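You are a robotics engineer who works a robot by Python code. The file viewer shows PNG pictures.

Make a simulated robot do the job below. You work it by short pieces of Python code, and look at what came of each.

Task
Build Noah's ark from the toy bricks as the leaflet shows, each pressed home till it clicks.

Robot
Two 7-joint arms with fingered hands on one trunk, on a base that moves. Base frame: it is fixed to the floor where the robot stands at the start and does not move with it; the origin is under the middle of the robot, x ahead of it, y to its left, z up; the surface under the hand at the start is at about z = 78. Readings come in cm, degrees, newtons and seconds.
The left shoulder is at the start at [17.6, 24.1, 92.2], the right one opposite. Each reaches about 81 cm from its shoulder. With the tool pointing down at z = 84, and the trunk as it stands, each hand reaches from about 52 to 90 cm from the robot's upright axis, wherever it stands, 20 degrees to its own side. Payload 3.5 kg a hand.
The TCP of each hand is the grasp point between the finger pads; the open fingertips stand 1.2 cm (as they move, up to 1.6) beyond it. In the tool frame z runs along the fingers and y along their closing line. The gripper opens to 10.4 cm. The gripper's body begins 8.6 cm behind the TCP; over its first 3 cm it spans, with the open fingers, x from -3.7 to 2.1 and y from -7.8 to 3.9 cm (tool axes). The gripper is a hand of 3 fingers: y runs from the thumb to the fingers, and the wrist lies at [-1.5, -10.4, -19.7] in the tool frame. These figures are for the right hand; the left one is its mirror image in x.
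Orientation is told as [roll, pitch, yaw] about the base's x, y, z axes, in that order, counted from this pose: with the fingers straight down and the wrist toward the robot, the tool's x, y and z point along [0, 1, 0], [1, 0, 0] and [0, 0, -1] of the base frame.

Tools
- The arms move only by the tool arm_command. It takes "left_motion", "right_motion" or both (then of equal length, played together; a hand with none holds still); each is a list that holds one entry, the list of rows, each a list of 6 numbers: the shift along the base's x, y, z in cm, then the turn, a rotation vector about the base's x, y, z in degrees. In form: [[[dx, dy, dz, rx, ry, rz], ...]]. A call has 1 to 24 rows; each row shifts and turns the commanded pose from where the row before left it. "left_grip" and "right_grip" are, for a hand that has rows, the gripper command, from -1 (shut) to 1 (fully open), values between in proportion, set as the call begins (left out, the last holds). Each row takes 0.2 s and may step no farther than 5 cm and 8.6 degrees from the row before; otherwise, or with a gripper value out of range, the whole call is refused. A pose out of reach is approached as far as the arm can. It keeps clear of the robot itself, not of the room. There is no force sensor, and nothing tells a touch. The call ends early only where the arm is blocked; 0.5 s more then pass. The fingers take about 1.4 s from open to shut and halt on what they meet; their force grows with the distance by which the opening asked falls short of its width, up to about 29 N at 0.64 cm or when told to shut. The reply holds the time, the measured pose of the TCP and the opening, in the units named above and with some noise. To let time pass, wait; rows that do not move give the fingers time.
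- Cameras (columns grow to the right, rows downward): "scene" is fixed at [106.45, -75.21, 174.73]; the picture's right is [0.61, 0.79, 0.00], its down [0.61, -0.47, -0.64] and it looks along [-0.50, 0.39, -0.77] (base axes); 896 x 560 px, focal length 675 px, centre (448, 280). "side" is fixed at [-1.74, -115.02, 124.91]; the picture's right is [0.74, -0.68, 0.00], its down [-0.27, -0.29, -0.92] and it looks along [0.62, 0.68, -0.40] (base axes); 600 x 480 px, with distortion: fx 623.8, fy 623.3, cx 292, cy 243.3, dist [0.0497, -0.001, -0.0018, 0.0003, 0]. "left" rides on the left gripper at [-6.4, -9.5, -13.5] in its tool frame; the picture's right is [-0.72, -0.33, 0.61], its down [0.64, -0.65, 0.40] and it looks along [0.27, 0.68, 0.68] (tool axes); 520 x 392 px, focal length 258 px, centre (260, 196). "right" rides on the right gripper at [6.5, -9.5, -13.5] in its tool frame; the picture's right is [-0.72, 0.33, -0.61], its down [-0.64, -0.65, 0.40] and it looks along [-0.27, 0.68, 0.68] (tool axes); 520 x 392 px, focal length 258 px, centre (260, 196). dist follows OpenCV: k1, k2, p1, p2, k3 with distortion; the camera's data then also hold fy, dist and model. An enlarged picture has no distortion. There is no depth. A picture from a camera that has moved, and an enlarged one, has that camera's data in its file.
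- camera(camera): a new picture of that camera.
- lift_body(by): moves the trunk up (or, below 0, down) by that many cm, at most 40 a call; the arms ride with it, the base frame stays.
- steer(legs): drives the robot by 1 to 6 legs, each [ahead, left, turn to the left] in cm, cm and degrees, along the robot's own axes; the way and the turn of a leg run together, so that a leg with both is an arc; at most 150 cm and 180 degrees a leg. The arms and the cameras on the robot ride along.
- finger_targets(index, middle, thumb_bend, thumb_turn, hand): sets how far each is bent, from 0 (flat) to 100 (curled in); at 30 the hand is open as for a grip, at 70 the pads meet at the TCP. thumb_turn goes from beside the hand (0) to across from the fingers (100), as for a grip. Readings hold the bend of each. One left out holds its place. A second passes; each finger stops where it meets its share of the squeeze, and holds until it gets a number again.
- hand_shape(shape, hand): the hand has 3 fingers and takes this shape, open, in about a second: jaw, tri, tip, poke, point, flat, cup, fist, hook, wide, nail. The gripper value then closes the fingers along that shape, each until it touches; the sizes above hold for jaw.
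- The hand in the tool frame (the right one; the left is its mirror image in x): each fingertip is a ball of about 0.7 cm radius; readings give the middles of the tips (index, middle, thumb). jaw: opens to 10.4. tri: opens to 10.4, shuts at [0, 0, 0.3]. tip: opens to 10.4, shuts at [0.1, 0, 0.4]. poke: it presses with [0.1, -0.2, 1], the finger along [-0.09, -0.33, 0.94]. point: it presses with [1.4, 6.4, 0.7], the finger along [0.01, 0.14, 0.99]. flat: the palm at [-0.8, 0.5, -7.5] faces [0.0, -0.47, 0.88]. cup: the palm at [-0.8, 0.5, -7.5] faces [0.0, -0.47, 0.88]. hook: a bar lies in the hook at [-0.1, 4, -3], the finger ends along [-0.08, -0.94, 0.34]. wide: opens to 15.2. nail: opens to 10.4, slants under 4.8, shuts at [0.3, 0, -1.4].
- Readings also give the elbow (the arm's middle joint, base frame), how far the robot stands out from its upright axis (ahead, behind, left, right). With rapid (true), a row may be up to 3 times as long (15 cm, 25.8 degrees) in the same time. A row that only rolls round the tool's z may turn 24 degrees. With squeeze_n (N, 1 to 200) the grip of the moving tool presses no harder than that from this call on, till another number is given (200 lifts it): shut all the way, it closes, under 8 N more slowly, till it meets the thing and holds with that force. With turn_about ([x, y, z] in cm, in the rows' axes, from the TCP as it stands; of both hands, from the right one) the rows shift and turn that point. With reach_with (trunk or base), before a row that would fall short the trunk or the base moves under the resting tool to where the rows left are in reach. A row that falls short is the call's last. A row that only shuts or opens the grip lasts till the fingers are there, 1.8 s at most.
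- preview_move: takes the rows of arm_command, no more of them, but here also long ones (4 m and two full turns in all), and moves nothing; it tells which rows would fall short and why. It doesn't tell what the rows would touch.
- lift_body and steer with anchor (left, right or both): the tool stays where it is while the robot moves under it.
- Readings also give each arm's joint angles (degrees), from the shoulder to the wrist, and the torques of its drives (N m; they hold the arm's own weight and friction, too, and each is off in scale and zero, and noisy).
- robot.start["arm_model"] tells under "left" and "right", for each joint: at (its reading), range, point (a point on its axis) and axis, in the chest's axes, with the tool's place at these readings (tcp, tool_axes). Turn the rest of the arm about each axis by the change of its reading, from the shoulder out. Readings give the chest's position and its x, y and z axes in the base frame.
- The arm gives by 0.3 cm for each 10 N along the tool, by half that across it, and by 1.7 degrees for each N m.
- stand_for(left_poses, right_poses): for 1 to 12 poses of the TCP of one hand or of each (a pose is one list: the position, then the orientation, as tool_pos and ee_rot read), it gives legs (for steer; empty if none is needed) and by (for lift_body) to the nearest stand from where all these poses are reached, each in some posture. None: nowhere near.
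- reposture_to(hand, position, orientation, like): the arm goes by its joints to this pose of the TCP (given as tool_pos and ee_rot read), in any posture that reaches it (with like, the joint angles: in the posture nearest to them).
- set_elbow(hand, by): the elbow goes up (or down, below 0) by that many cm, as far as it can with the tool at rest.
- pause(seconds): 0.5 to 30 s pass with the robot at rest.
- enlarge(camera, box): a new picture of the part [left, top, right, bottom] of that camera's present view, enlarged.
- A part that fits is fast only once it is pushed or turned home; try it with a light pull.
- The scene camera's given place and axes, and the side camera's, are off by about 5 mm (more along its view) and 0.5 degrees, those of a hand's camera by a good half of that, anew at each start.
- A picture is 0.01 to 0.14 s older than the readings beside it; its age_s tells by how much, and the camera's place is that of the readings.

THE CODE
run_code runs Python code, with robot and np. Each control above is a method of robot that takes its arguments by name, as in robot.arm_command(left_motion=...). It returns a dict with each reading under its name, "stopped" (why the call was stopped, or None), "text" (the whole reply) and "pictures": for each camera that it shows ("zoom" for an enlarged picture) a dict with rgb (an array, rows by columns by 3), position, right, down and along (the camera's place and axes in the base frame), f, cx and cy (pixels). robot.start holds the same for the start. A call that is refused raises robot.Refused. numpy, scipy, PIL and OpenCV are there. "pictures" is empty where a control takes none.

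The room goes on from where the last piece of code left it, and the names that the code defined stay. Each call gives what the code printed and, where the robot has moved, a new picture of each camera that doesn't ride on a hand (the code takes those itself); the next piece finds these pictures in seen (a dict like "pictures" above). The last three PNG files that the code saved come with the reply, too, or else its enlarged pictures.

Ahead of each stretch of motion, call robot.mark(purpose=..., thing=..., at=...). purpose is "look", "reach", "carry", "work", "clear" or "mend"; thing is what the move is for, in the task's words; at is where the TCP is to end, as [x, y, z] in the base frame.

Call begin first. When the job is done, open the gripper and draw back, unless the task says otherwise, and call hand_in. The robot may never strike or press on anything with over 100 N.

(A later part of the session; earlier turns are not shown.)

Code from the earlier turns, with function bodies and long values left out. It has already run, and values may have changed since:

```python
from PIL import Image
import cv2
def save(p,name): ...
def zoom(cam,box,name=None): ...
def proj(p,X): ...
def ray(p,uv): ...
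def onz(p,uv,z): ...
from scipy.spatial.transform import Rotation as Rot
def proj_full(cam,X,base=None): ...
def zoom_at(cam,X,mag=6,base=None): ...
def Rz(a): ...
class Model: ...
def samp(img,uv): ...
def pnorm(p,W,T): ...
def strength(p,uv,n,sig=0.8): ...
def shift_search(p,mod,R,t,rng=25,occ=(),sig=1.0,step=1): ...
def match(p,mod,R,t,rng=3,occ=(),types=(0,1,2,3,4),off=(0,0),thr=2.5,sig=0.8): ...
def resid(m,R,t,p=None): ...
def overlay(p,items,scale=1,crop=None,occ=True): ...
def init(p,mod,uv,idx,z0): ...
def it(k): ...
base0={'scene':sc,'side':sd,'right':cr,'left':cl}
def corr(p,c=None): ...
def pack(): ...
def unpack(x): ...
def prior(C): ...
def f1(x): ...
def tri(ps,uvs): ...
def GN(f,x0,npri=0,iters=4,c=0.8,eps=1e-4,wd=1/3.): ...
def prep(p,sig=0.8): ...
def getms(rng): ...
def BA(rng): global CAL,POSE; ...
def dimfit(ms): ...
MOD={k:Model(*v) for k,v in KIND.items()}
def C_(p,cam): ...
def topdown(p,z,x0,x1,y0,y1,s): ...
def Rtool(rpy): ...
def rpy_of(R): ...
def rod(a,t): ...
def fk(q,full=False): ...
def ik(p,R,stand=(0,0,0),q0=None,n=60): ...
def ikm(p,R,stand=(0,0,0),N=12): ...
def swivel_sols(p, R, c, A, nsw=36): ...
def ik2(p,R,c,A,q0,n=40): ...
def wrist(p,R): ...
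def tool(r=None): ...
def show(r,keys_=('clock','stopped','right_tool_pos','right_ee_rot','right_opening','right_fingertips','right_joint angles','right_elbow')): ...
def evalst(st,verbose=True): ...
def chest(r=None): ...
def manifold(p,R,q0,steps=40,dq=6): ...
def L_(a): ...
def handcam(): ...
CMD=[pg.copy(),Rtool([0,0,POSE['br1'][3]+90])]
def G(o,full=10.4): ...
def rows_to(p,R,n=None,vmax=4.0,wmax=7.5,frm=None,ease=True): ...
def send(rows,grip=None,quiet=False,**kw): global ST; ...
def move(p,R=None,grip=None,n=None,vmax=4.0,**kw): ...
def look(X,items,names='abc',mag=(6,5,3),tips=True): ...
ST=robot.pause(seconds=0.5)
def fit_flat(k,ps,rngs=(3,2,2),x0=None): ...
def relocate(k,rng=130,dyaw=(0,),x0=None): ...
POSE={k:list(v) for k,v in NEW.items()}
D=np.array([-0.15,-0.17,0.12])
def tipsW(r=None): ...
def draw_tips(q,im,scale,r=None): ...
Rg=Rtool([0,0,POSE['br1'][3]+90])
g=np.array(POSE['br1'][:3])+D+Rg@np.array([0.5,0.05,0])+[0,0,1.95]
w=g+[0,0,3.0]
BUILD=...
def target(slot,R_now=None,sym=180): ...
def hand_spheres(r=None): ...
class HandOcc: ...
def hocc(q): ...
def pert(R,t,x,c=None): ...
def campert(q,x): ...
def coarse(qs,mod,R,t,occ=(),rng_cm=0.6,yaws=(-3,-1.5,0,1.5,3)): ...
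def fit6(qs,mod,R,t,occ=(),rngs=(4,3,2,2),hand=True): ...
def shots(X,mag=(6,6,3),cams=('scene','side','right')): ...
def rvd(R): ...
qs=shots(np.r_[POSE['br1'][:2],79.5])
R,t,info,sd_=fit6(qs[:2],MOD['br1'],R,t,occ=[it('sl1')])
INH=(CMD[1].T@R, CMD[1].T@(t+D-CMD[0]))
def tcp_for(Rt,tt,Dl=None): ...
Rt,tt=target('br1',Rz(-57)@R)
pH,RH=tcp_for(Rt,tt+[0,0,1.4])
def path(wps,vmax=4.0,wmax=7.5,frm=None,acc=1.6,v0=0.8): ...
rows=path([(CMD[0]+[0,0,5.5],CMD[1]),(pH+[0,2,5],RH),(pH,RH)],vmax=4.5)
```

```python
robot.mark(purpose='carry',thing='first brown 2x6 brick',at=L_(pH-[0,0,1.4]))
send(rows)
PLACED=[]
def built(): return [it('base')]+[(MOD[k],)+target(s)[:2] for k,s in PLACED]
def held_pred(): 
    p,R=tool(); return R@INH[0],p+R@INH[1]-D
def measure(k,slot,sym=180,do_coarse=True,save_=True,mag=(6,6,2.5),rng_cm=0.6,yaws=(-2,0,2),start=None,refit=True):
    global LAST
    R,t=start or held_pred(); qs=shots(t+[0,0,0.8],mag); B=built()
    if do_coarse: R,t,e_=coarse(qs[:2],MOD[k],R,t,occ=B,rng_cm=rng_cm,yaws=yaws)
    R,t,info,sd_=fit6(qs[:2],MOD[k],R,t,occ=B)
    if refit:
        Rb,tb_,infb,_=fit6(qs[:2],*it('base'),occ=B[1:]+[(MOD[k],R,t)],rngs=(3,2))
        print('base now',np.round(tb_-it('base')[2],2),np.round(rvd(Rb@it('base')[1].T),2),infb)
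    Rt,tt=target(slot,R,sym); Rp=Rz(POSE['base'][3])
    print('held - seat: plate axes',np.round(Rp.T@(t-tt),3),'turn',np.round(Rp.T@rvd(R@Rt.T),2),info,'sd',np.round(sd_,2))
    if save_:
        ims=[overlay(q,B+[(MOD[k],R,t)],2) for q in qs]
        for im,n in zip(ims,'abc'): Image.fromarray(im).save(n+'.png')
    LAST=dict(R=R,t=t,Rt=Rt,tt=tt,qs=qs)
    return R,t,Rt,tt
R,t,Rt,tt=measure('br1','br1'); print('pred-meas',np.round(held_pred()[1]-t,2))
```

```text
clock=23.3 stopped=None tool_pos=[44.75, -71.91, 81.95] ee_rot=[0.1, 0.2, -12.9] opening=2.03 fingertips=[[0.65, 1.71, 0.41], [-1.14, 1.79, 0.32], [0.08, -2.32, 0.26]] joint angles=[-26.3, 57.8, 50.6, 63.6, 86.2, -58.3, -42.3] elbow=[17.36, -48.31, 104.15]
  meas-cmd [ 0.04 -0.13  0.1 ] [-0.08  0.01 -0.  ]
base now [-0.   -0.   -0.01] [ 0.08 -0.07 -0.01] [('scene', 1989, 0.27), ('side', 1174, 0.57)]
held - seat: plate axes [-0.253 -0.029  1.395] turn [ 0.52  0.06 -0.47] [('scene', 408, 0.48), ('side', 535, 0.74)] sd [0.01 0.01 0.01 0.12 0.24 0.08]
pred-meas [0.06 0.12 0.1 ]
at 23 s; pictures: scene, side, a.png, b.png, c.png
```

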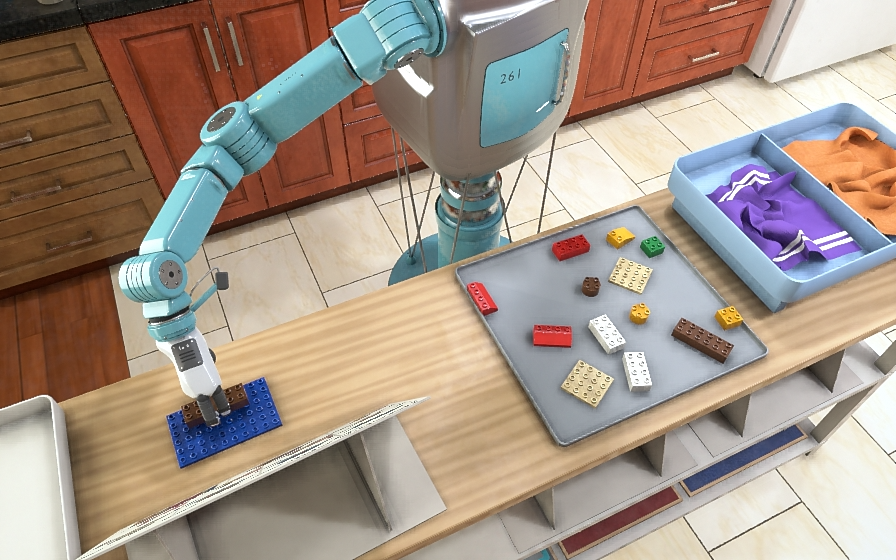

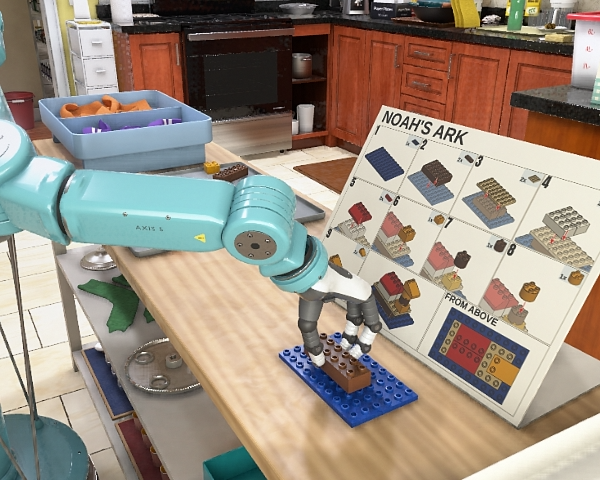

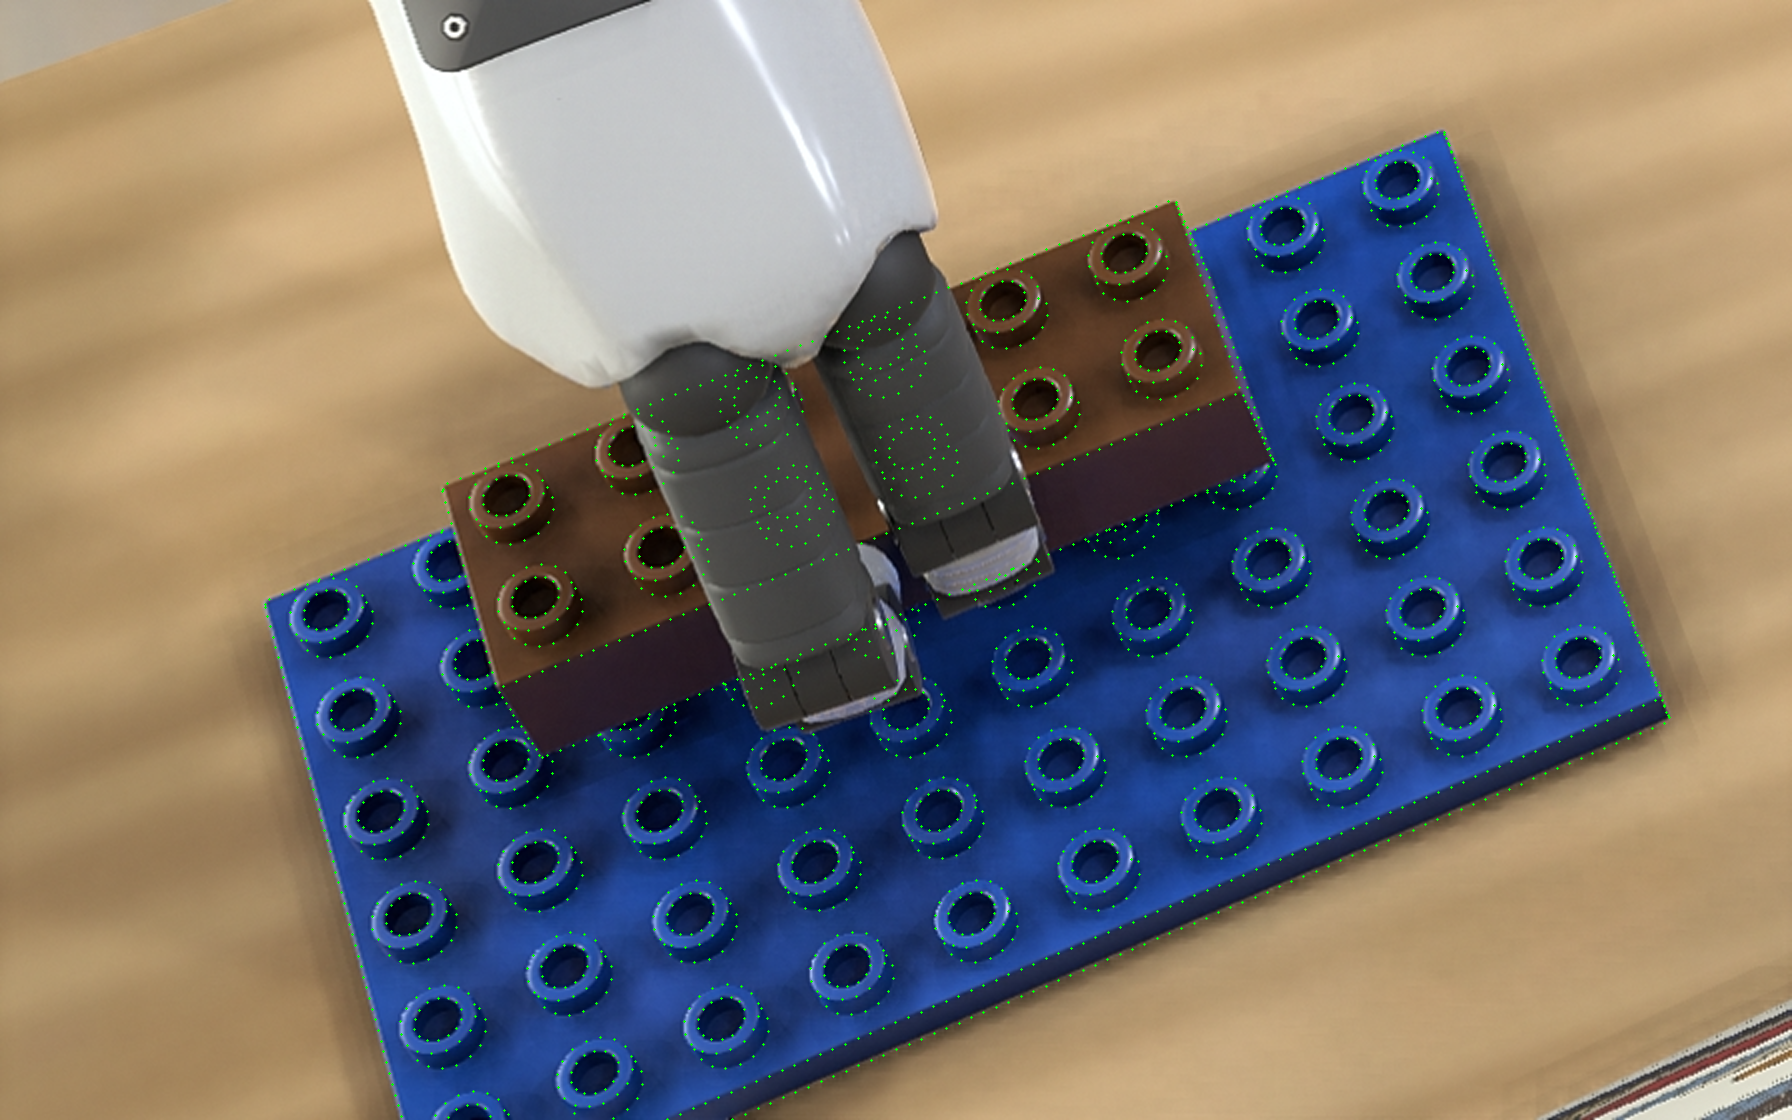

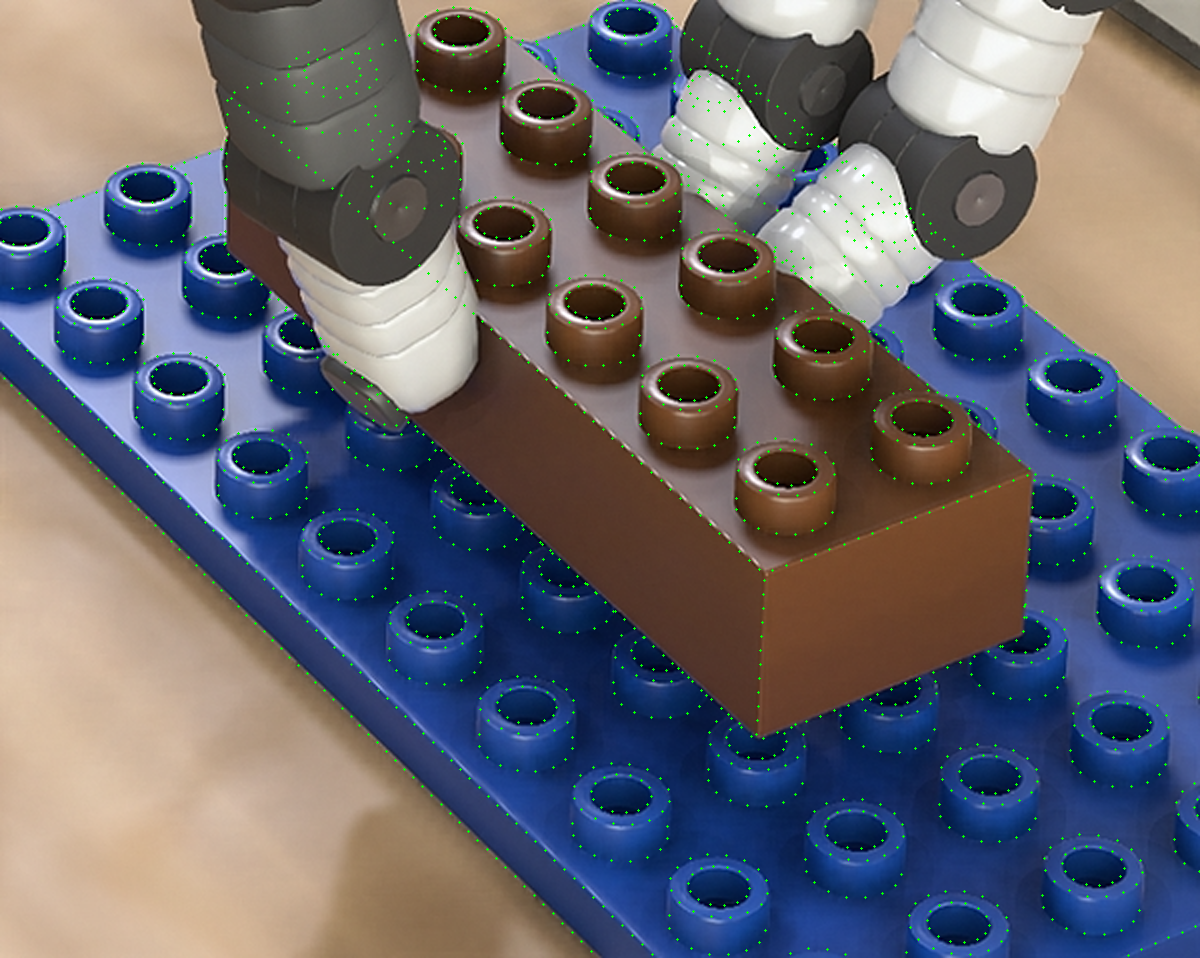

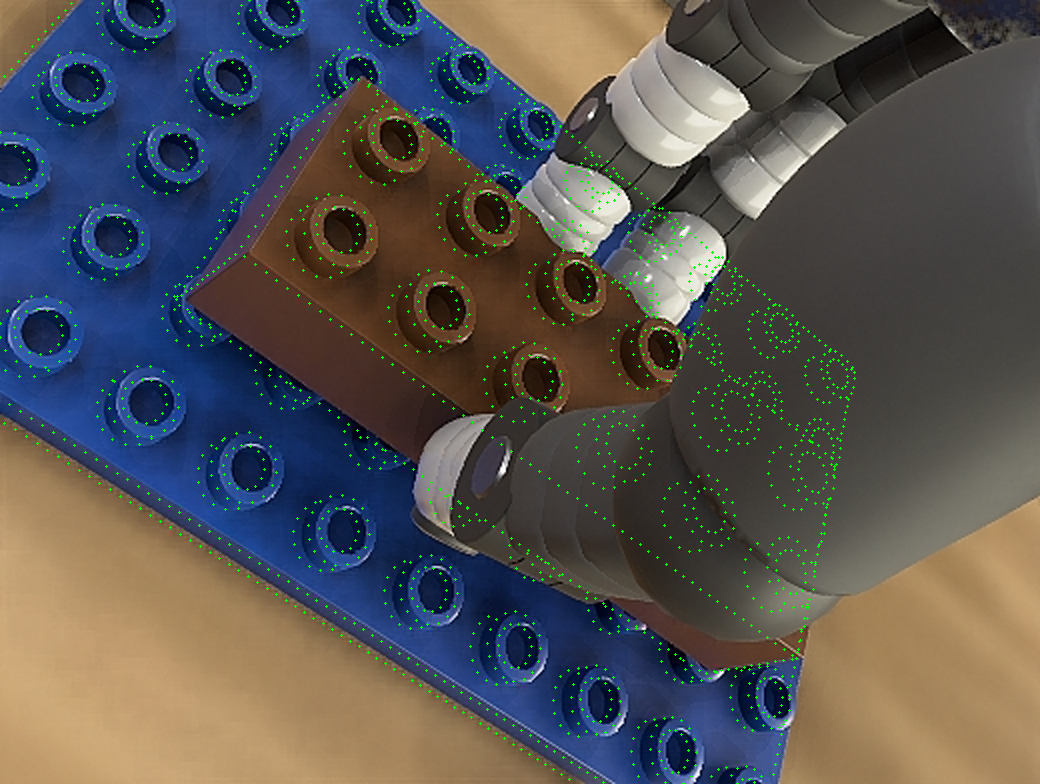

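```python
def corrected(h,gain_rot=1.0):
    R,t,Rt,tt=LAST['R'],LAST['t'],LAST['Rt'],LAST['tt']
    Q=Rot.from_rotvec(np.radians(gain_rot*rvd(Rt@R.T))).as_matrix()
    o=t+D
    return tt+D+[0,0,h]+Q@(CMD[0]-o),Q@CMD[1]
def upd_inh():
    global INH
    p,R=tool(); INH=(R.T@LAST['R'],R.T@(LAST['t']+D-p))
upd_inh()
p_,R_=corrected(0.6); move(p_,R_,n=3)
R,t,Rt,tt=measure('br1','br1',save_=False,rng_cm=0.3,yaws=(0,))
```

```text
clock=24.2 stopped=None tool_pos=[44.7, -71.66, 80.92] ee_rot=[0.3, -0.5, -12.5] opening=2.03 fingertips=[[0.65, 1.71, 0.41], [-1.14, 1.84, 0.47], [0.08, -2.32, 0.26]] joint angles=[-25.3, 56.7, 49.8, 63.3, 86.7, -57.6, -44.0] elbow=[17.53, -48.3, 103.57]
  meas-cmd [-0.01 -0.14 -0.14] [-0.   -0.19 -0.08]
base now [0. 0. 0.] [ 0.06 -0.05 -0.01] [('scene', 1994, 0.27), ('side', 1090, 0.7)]
held - seat: plate axes [0.051 0.029 0.502] turn [-0.26 -0.16  0.13] [('scene', 409, 0.26), ('side', 520, 0.72)] sd [0.01 0.01 0.01 0.12 0.25 0.08]
at 24 s; pictures: scene, side, 188_zoom.png, 189_zoom.png, 191_zoom.png
```

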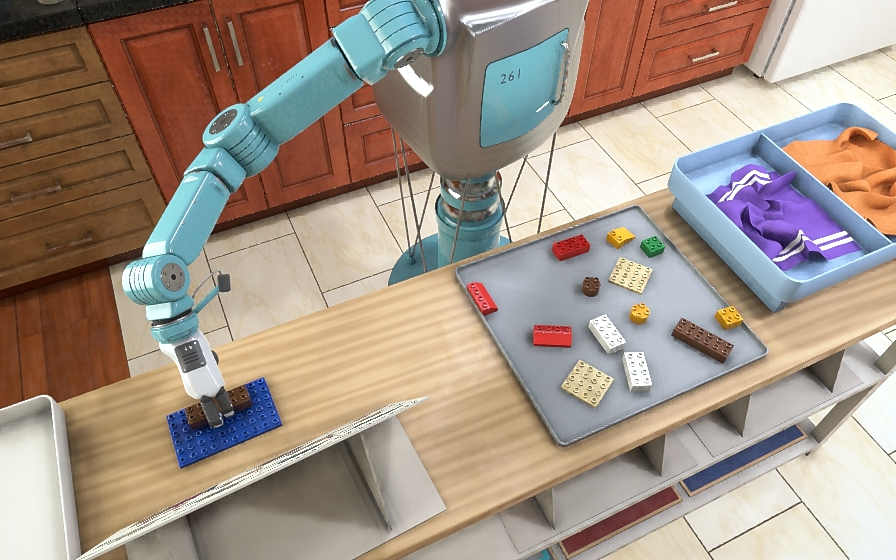

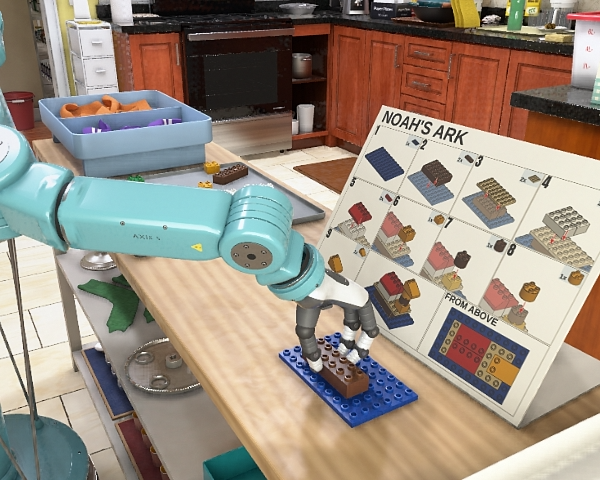

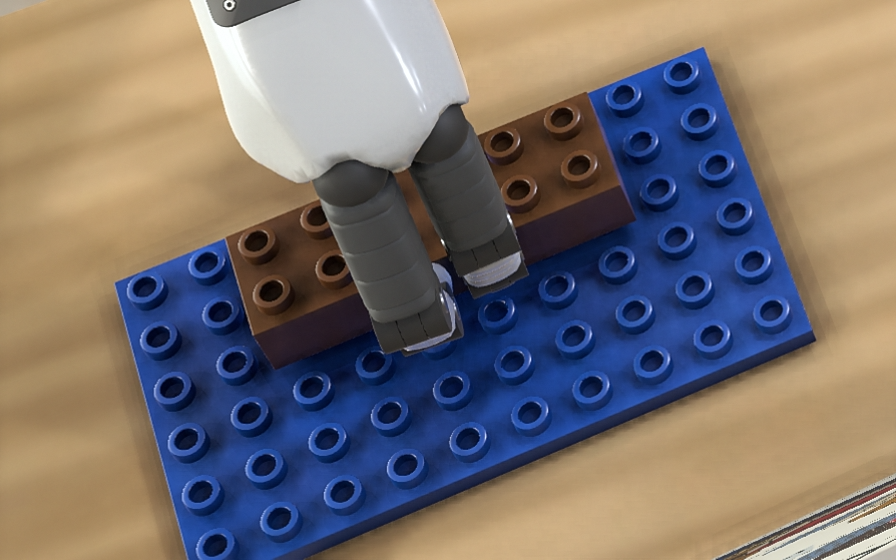

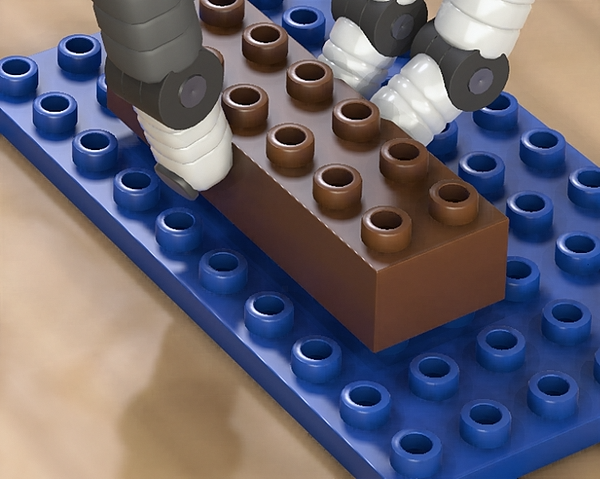

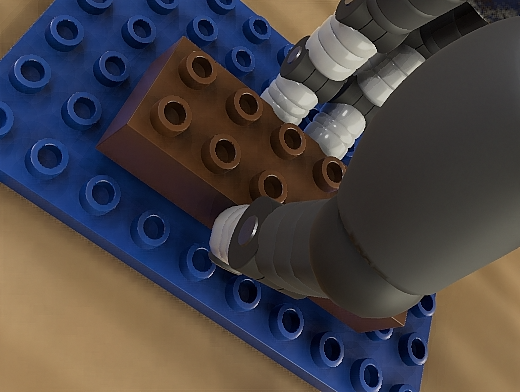

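```python
p_,R_=corrected(0.0,0.5); SEAT=p_.copy()
robot.mark(purpose='work',thing='first brown 2x6 brick',at=L_(p_))
move(p_-[0,0,0.35],R_,n=4); print(ST['right_joint torques'],ST['right_bend'])
R,t,Rt,tt=measure('br1','br1',save_=False,rng_cm=0.4,yaws=(0,))
```

```text
clock=25.1 stopped=None tool_pos=[44.72, -71.58, 80.89] ee_rot=[0.3, -0.8, -12.7] opening=2.03 fingertips=[[0.59, 1.55, 0.4], [-1.15, 1.82, 0.29], [0.04, -2.32, 0.27]] joint angles=[-24.5, 56.7, 49.0, 62.6, 86.7, -57.2, -44.5] elbow=[17.77, -48.36, 103.28]
  meas-cmd [-0.02 -0.01  0.68] [-0.01 -0.63 -0.21]
[-0.63, 7.86, 1.07, 1.34, 0.06, 0.15, -0.02] [63.0, 62.0, 58.0, 100.0]
base now [0. 0. 0.] [ 0.07 -0.05 -0.02] [('scene', 2007, 0.27), ('side', 1064, 0.7)]
held - seat: plate axes [0.004 0.013 0.433] turn [0.   0.09 1.19] [('scene', 409, 0.31), ('side', 526, 0.69)] sd [0.01 0.01 0.01 0.12 0.25 0.08]
at 25 s; pictures: scene, side, 194_zoom.png, 195_zoom.png, 197_zoom.png
```

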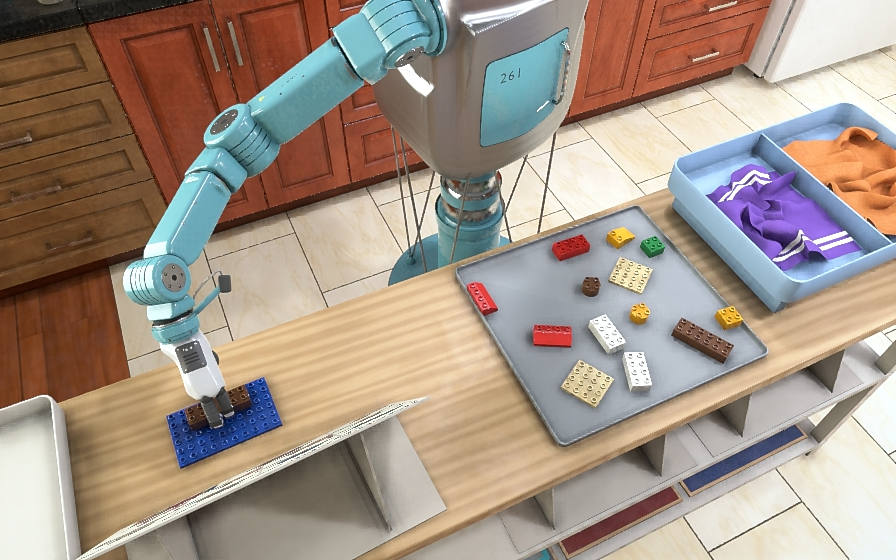

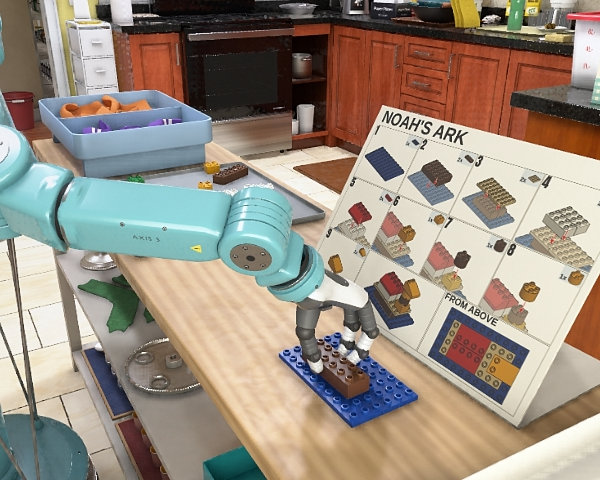

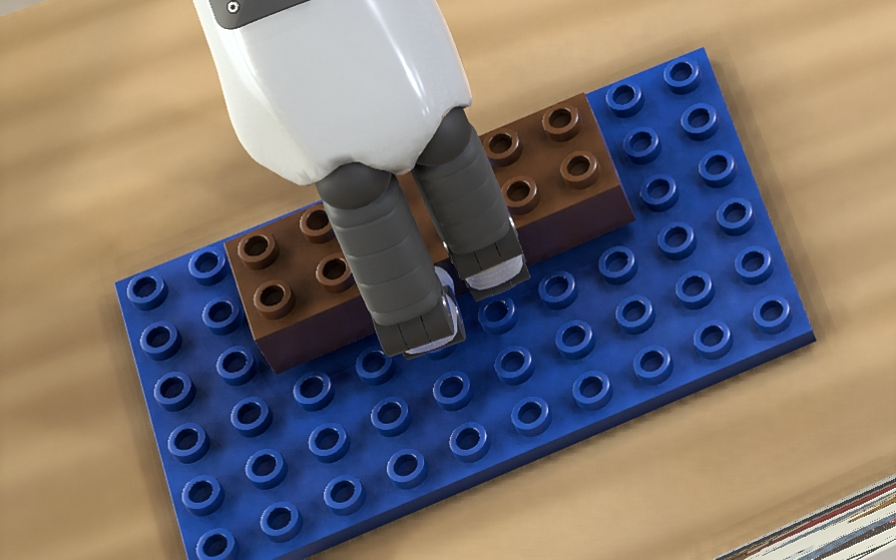

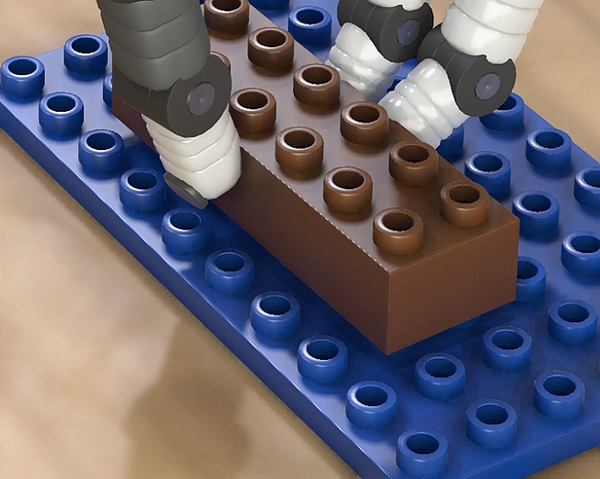

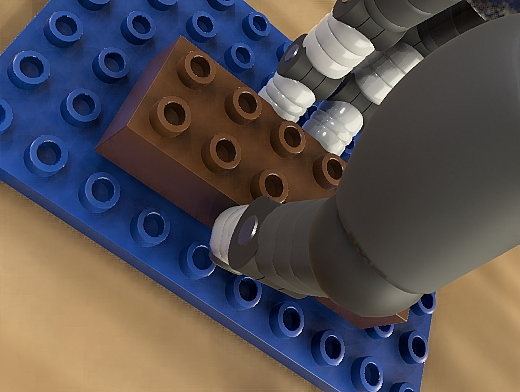

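```python
Rn=Rz(-0.9)@CMD[1]
cen=LAST['t']+D; pn=cen+Rz(-0.9)@(CMD[0]-cen); pn[2]=SEAT[2]+0.22
move(pn,Rn,n=3); print(ST['right_joint torques'],ST['right_bend'])
R,t,Rt,tt=measure('br1','br1',save_=False,do_coarse=False,start=(Rz(-0.6)@LAST['R'],LAST['t']))
```

```text
clock=26.0 stopped=None tool_pos=[44.75, -71.61, 80.88] ee_rot=[0.2, -0.3, -13.5] opening=2.03 fingertips=[[0.62, 1.71, 0.41], [-1.05, 1.83, 0.35], [0.04, -2.32, 0.27]] joint angles=[-25.2, 56.7, 49.3, 63.5, 85.9, -57.0, -42.5] elbow=[17.39, -48.2, 103.36]
  meas-cmd [ 0.   -0.03  0.1 ] [-0.   -0.12 -0.11]
[-0.67, 10.27, 4.54, 2.66, 0.16, 0.33, 0.12] [63.0, 62.0, 58.0, 100.0]
base now [0.03 0.   0.  ] [ 0.08 -0.07  0.37] [('scene', 2008, 0.32), ('side', 1055, 0.63)]
held - seat: plate axes [-0.011 -0.     0.365] turn [0.71 0.04 0.4 ] [('scene', 410, 0.45), ('side', 535, 0.64)] sd [0.01 0.01 0.01 0.12 0.24 0.08]
at 26 s; pictures: scene, side, 200_zoom.png, 201_zoom.png, 203_zoom.png
```

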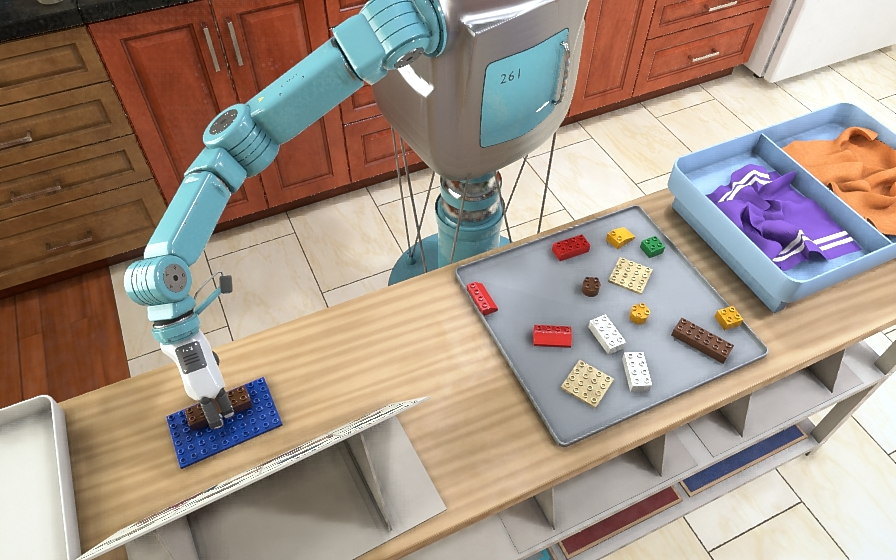

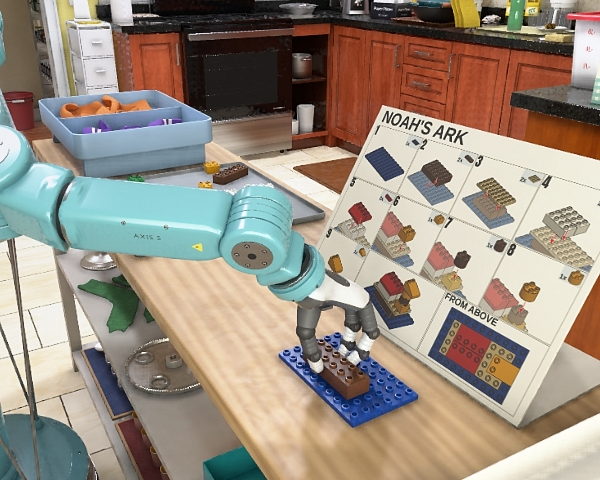

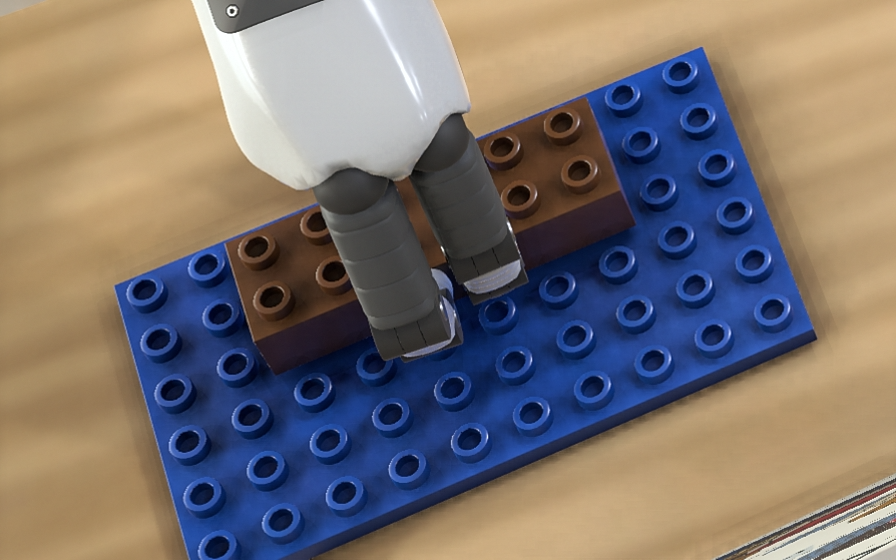

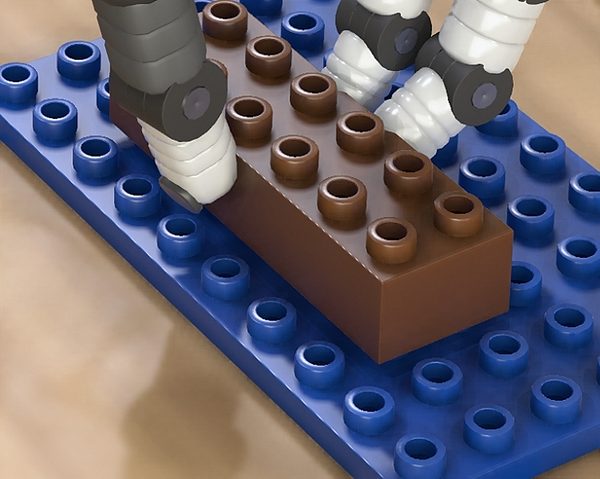

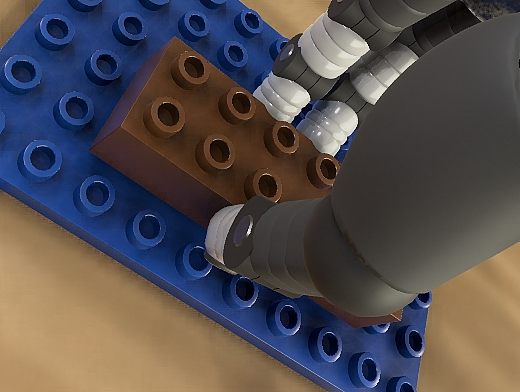

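```python
def refit_base(qs,extra_occ=(),rngs=(4,3,2),hand=True):
    x=np.array(POSE['base'],float)
    for rng in rngs:
        B=built(); ms=[]
        for i,(mod,R,t) in enumerate(B):
            for q in qs:
                m=match(q,mod,R,t,rng=rng,occ=[b for j,b in enumerate(B) if j!=i]+list(extra_occ)+([hocc(q)] if hand else []),types=(0,1,2,4) if i==0 else (0,1,2))
                if len(m['X'])>10 and i==0: ms.append((m,R,t))
        c=x[:3].copy()
        f=lambda y: np.concatenate([resid(m,*pert(R,t,np.array([y[0],y[1],0,0,0,y[2]]),c)) for m,R,t in ms])
        y,_=GN(f,np.zeros(3),iters=3); x[[0,1,3]]+=y; POSE['base']=list(x)
    return float(np.median(np.abs(f(y))))
def measure(k,slot,sym=180,do_coarse=True,save_=False,mag=(6,6,2.5),rng_cm=0.5,yaws=(-1.5,0,1.5),start=None,hand=True,cams=('scene','side')):
    global LAST
    R,t=start or held_pred(); qs=shots(t+[0,0,0.8],mag,cams); B=built(); b0=np.array(POSE['base'])
    if do_coarse: R,t,e_=coarse(qs[:2],MOD[k],R,t,occ=B,rng_cm=rng_cm,yaws=yaws)
    R,t,info,sd_=fit6(qs[:2],MOD[k],R,t,occ=B,hand=hand)
    eb=refit_base(qs[:2],[(MOD[k],R,t)],hand=hand); B=built()
    Rt,tt=target(slot,R,sym); Rp=Rz(POSE['base'][3])
    print('base moved',np.round(np.array(POSE['base'])-b0,2),round(eb,2),'| held-seat',np.round(Rp.T@(t-tt),3),'turn',np.round(Rp.T@rvd(R@Rt.T),2),info,'sd',np.round(sd_[3:],2))
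    if save_:
        for q,n in zip(qs,'abc'): Image.fromarray(overlay(q,B+[(MOD[k],R,t)],2)).save(n+'.png')
    LAST=dict(R=R,t=t,Rt=Rt,tt=tt,qs=qs)
    return R,t,Rt,tt
refit_base(LAST['qs'][:2],[(MOD['br1'],LAST['R'],LAST['t'])]); print(POSE['base'])
upd_inh()
move(np.r_[CMD[0][:2],SEAT[2]-0.6],n=4); print(ST['right_joint torques'],ST['right_bend'])
_=measure('br1','br1',yaws=(0,))
```

```text
[np.float64(45.99682071225689), np.float64(-72.3988960361314), np.float64(77.77961466808549), np.float64(79.25662324355363)]
clock=26.9 stopped=None tool_pos=[44.8, -71.5, 80.76] ee_rot=[0.2, -0.5, -13.6] opening=2.03 fingertips=[[0.57, 1.71, 0.4], [-1.02, 1.74, 0.29], [0.04, -2.32, 0.27]] joint angles=[-24.5, 56.7, 48.7, 63.0, 85.9, -56.7, -42.9] elbow=[17.88, -48.25, 103.76]
  meas-cmd [0.05 0.08 0.8 ] [-0.05 -0.32 -0.21]
[-0.87, 7.5, 0.26, 1.46, -0.08, 0.09, 0.0] [63.0, 62.0, 58.0, 100.0]
base moved [ 0. -0.  0. -0.] 0.41 | held-seat [-0.002  0.012  0.34 ] turn [ 0.59  0.15 -0.04] [('scene', 410, 0.27), ('side', 537, 0.7)] sd [0.12 0.25 0.08]
at 27 s; pictures: scene, side, 206_zoom.png, 207_zoom.png
```

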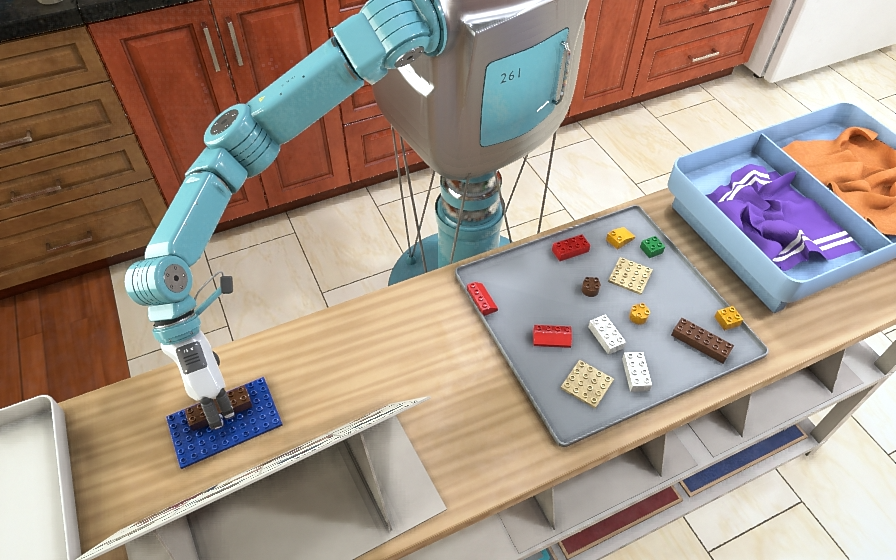

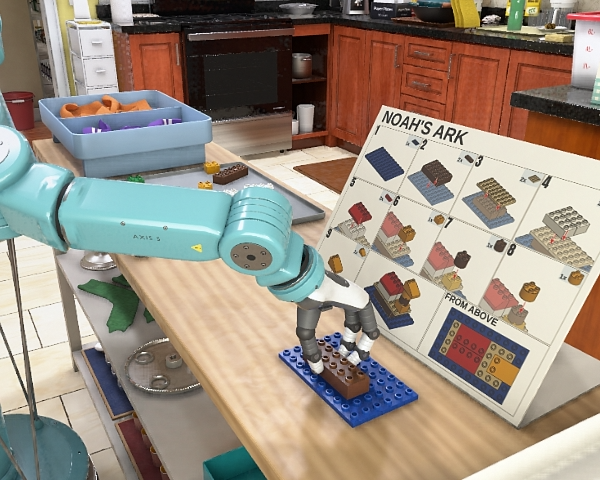

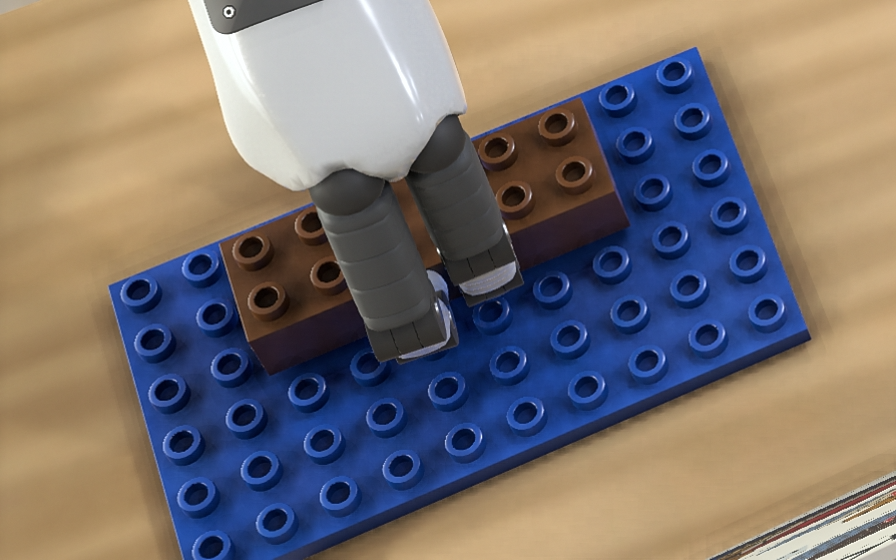

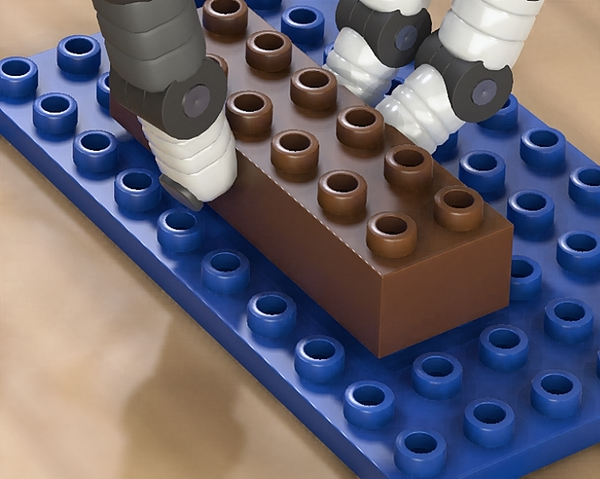

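```python
def press_until(drop=0.22,step=0.25,maxdef=1.65,n=2):
    z0=tool()[0][2]
    while True:
        d=tool()[0][2]-CMD[0][2]
        if d+step>maxdef+0.1: print('force limit'); break
        send(rows_to(CMD[0]-[0,0,step],CMD[1],n=n),quiet=True)
        p=tool()[0]; print('z %.2f defl %.2f'%(p[2],p[2]-CMD[0][2]),ST['right_fingertips'],ST['right_ee_rot'])
        if z0-p[2]>drop or ST['stopped']: break
press_until()
_=measure('br1','br1',yaws=(0,))
```

```text
z 80.71 defl 1.00 [[0.57, 1.71, 0.4], [-1.1, 1.67, 0.29], [0.04, -2.32, 0.27]] [0.2, -0.5, -13.6]
z 80.65 defl 1.19 [[0.57, 1.71, 0.4], [-1.1, 1.67, 0.29], [0.04, -2.32, 0.27]] [0.1, -0.6, -13.5]
z 80.63 defl 1.42 [[0.59, 1.45, 0.43], [-1.1, 1.67, 0.29], [-0.05, -2.31, 0.28]] [0.0, -0.7, -13.5]
z 80.25 defl 1.29 [[0.56, 1.46, 0.29], [-1.1, 1.67, 0.29], [-0.09, -2.41, 0.23]] [-0.1, -0.7, -13.5]
base moved [ 0.01 -0.    0.    0.01] 0.47 | held-seat [-0.005  0.016  0.197] turn [ 1.77  1.76 -0.05] [('scene', 405, 0.5), ('side', 512, 0.7)] sd [0.12 0.25 0.08]
at 30 s; pictures: scene, side, 213_zoom.png, 214_zoom.png
```

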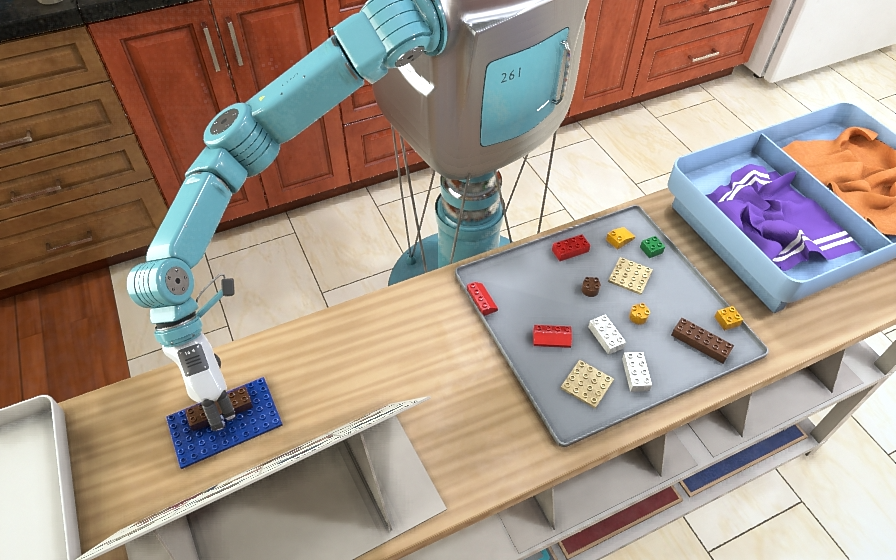

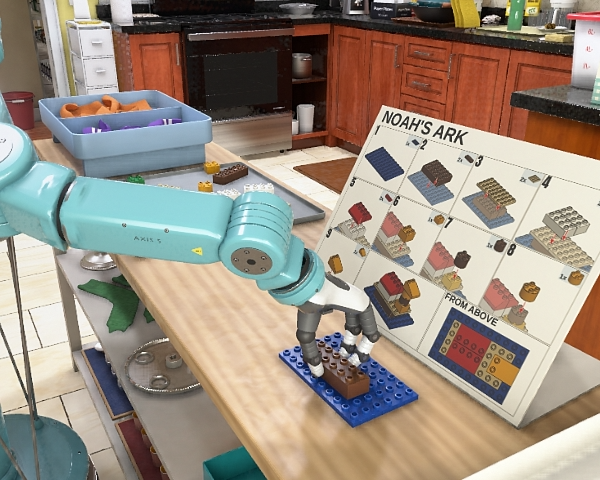

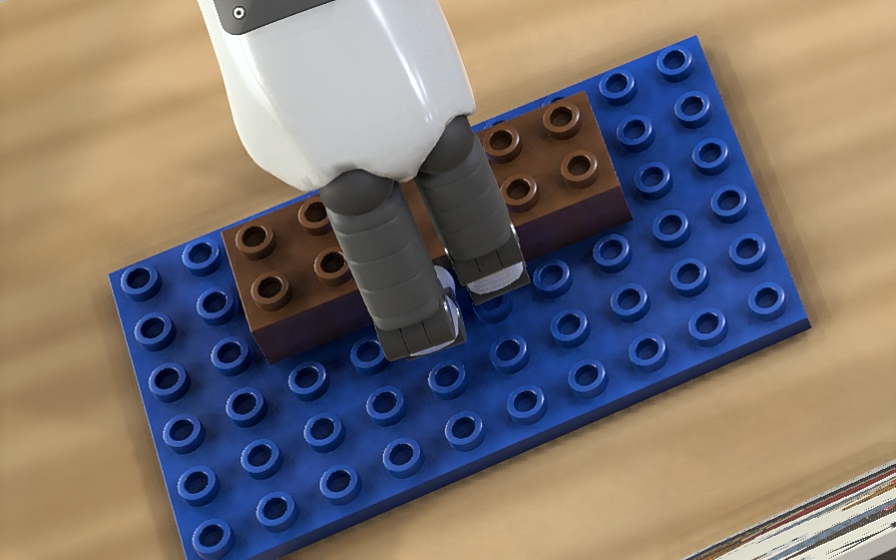

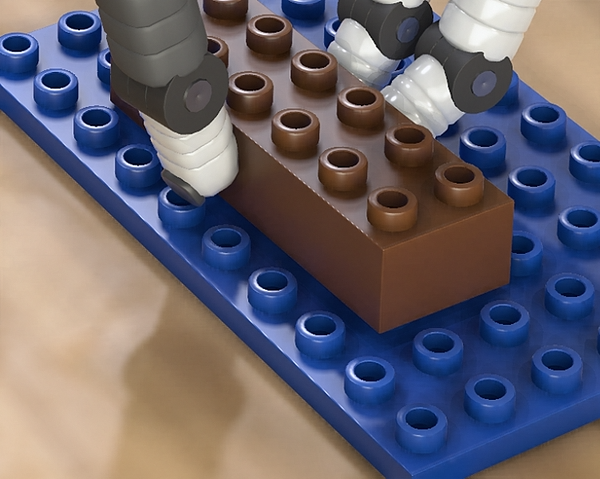

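```python
def jacz(r=None):
    r=r or ST; q=np.array(r['right_joint angles']); c,A=chest(r); pp,Rt,ax,pt=fk(q,True)
    J=A@np.cross(ax,pp-pt).T/100
    return J
J=jacz(); print(np.round(J[2],3)); print(ST['right_joint torques'])
print('vs light load [-0.67, 10.27, 4.54, 2.66, 0.16, 0.33, 0.12], defl .8: [-0.87, 7.5, 0.26, 1.46, -0.08, 0.09, 0.0]')
t0=np.array([-0.67, 10.27, 4.54, 2.66, 0.16, 0.33, 0.12])
for tq in ([-0.87, 7.5, 0.26, 1.46, -0.08, 0.09, 0.0],ST['right_joint torques']):
    d=np.array(tq)-t0; print(np.round(-np.linalg.lstsq(J.T,d,rcond=None)[0],1), round(-d@J[2]/(J[2]@J[2]),1))
```

```text
[0.208 0.416 0.325 0.167 0.073 0.069 0.009]
[-2.95, 3.6, -2.48, -0.56, -0.82, -0.36, -0.18]
vs light load [-0.67, 10.27, 4.54, 2.66, 0.16, 0.33, 0.12], defl .8: [-0.87, 7.5, 0.26, 1.46, -0.08, 0.09, 0.0]
[-7.4  2.4 14.5] 7.8
[-6.9  3.7 23.9] 17.2
at 30 s; pictures: none, as the robot has not moved
```

```python
def PL(x,y,z): return np.array(POSE['base'][:3])+Rz(POSE['base'][3])@np.array([x,y,z])
DP=np.array([-0.12,-0.10,0.16])   # arm minus camera frame at the plate
print('tcp(cam) in plate frame',Rz(POSE['base'][3]).T@(tool()[0]-D-POSE['base'][:3]))
move(np.r_[CMD[0][:2],80.4],n=2)
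send([[0]*6],grip=G(4.2))
RX=Rtool([0,0,POSE['base'][3]-90])
top=0.64+1.92+0.44
pa=PL(-1.6+0.12,1.6,top+0.3+1.2+0.5)+D
robot.mark(purpose='work',thing='first brown 2x6 brick',at=L_(pa-[0,0,0.8]))
send(rows_to(np.r_[CMD[0][:2],pa[2]+0.1],CMD[1],n=3))
send(rows_to(pa,RX,n=4),grip=-1)
print(ST['right_bend'])
_=measure('br1','br1',yaws=(0,),start=(LAST['R'],LAST['t']),do_coarse=False)
```

```text
tcp(cam) in plate frame [0.78033175 1.16446832 2.35038533]
clock=30.4 stopped=None tool_pos=[44.76, -71.57, 80.43] ee_rot=[0.3, -0.4, -13.5] opening=2.09 fingertips=[[0.59, 1.55, 0.47], [-1.1, 1.67, 0.29], [-0.09, -2.41, 0.23]] joint angles=[-26.0, 57.1, 48.2, 63.1, 87.5, -55.6, -43.0] elbow=[17.31, -48.82, 103.86]
  meas-cmd [0.01 0.01 0.03] [ 0.07 -0.24 -0.11]
clock=31.9 stopped=None tool_pos=[44.74, -71.57, 80.44] ee_rot=[0.3, -0.4, -13.5] opening=4.29 fingertips=[[0.66, 2.78, 0.42], [-1.06, 2.79, 0.37], [0.02, -2.9, 0.28]] joint angles=[-26.0, 57.1, 48.2, 63.1, 87.5, -55.6, -42.9] elbow=[17.31, -48.82, 103.86]
  meas-cmd [-0.01  0.01  0.04] [ 0.07 -0.24 -0.11]
clock=33.0 stopped=None tool_pos=[44.75, -71.74, 82.93] ee_rot=[0.2, -0.3, -13.5] opening=4.28 fingertips=[[0.66, 2.78, 0.42], [-1.06, 2.79, 0.37], [0.02, -2.9, 0.28]] joint angles=[-29.2, 57.9, 52.7, 66.3, 86.6, -58.2, -39.8] elbow=[16.86, -49.01, 105.06]
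  meas-cmd [ 0.   -0.16 -0.07] [-0.   -0.12 -0.11]
clock=34.3 stopped=None tool_pos=[44.06, -73.82, 82.93] ee_rot=[-0.2, -0.2, -10.8] opening=1.52 fingertips=[[0.56, 1.1, 0.38], [-1.15, 1.48, 0.4], [0.0, -1.77, 0.24]] joint angles=[-24.2, 61.3, 50.4, 55.4, 90.7, -60.9, -50.4] elbow=[18.81, -49.44, 105.47]
  meas-cmd [ 0.05 -0.09  0.03] [-0.23 -0.16 -0.06]
[67.0, 64.0, 63.0, 100.0]
base moved [-0.04 -0.01  0.    0.17] 0.7 | held-seat [-0.022  0.019  0.179] turn [ 1.58  1.95 -0.06] [('scene', 323, 0.71), ('side', 297, 0.87)] sd [0.15 0.41 0.16]
at 35 s; pictures: scene, side, 220_zoom.png, 221_zoom.png
```

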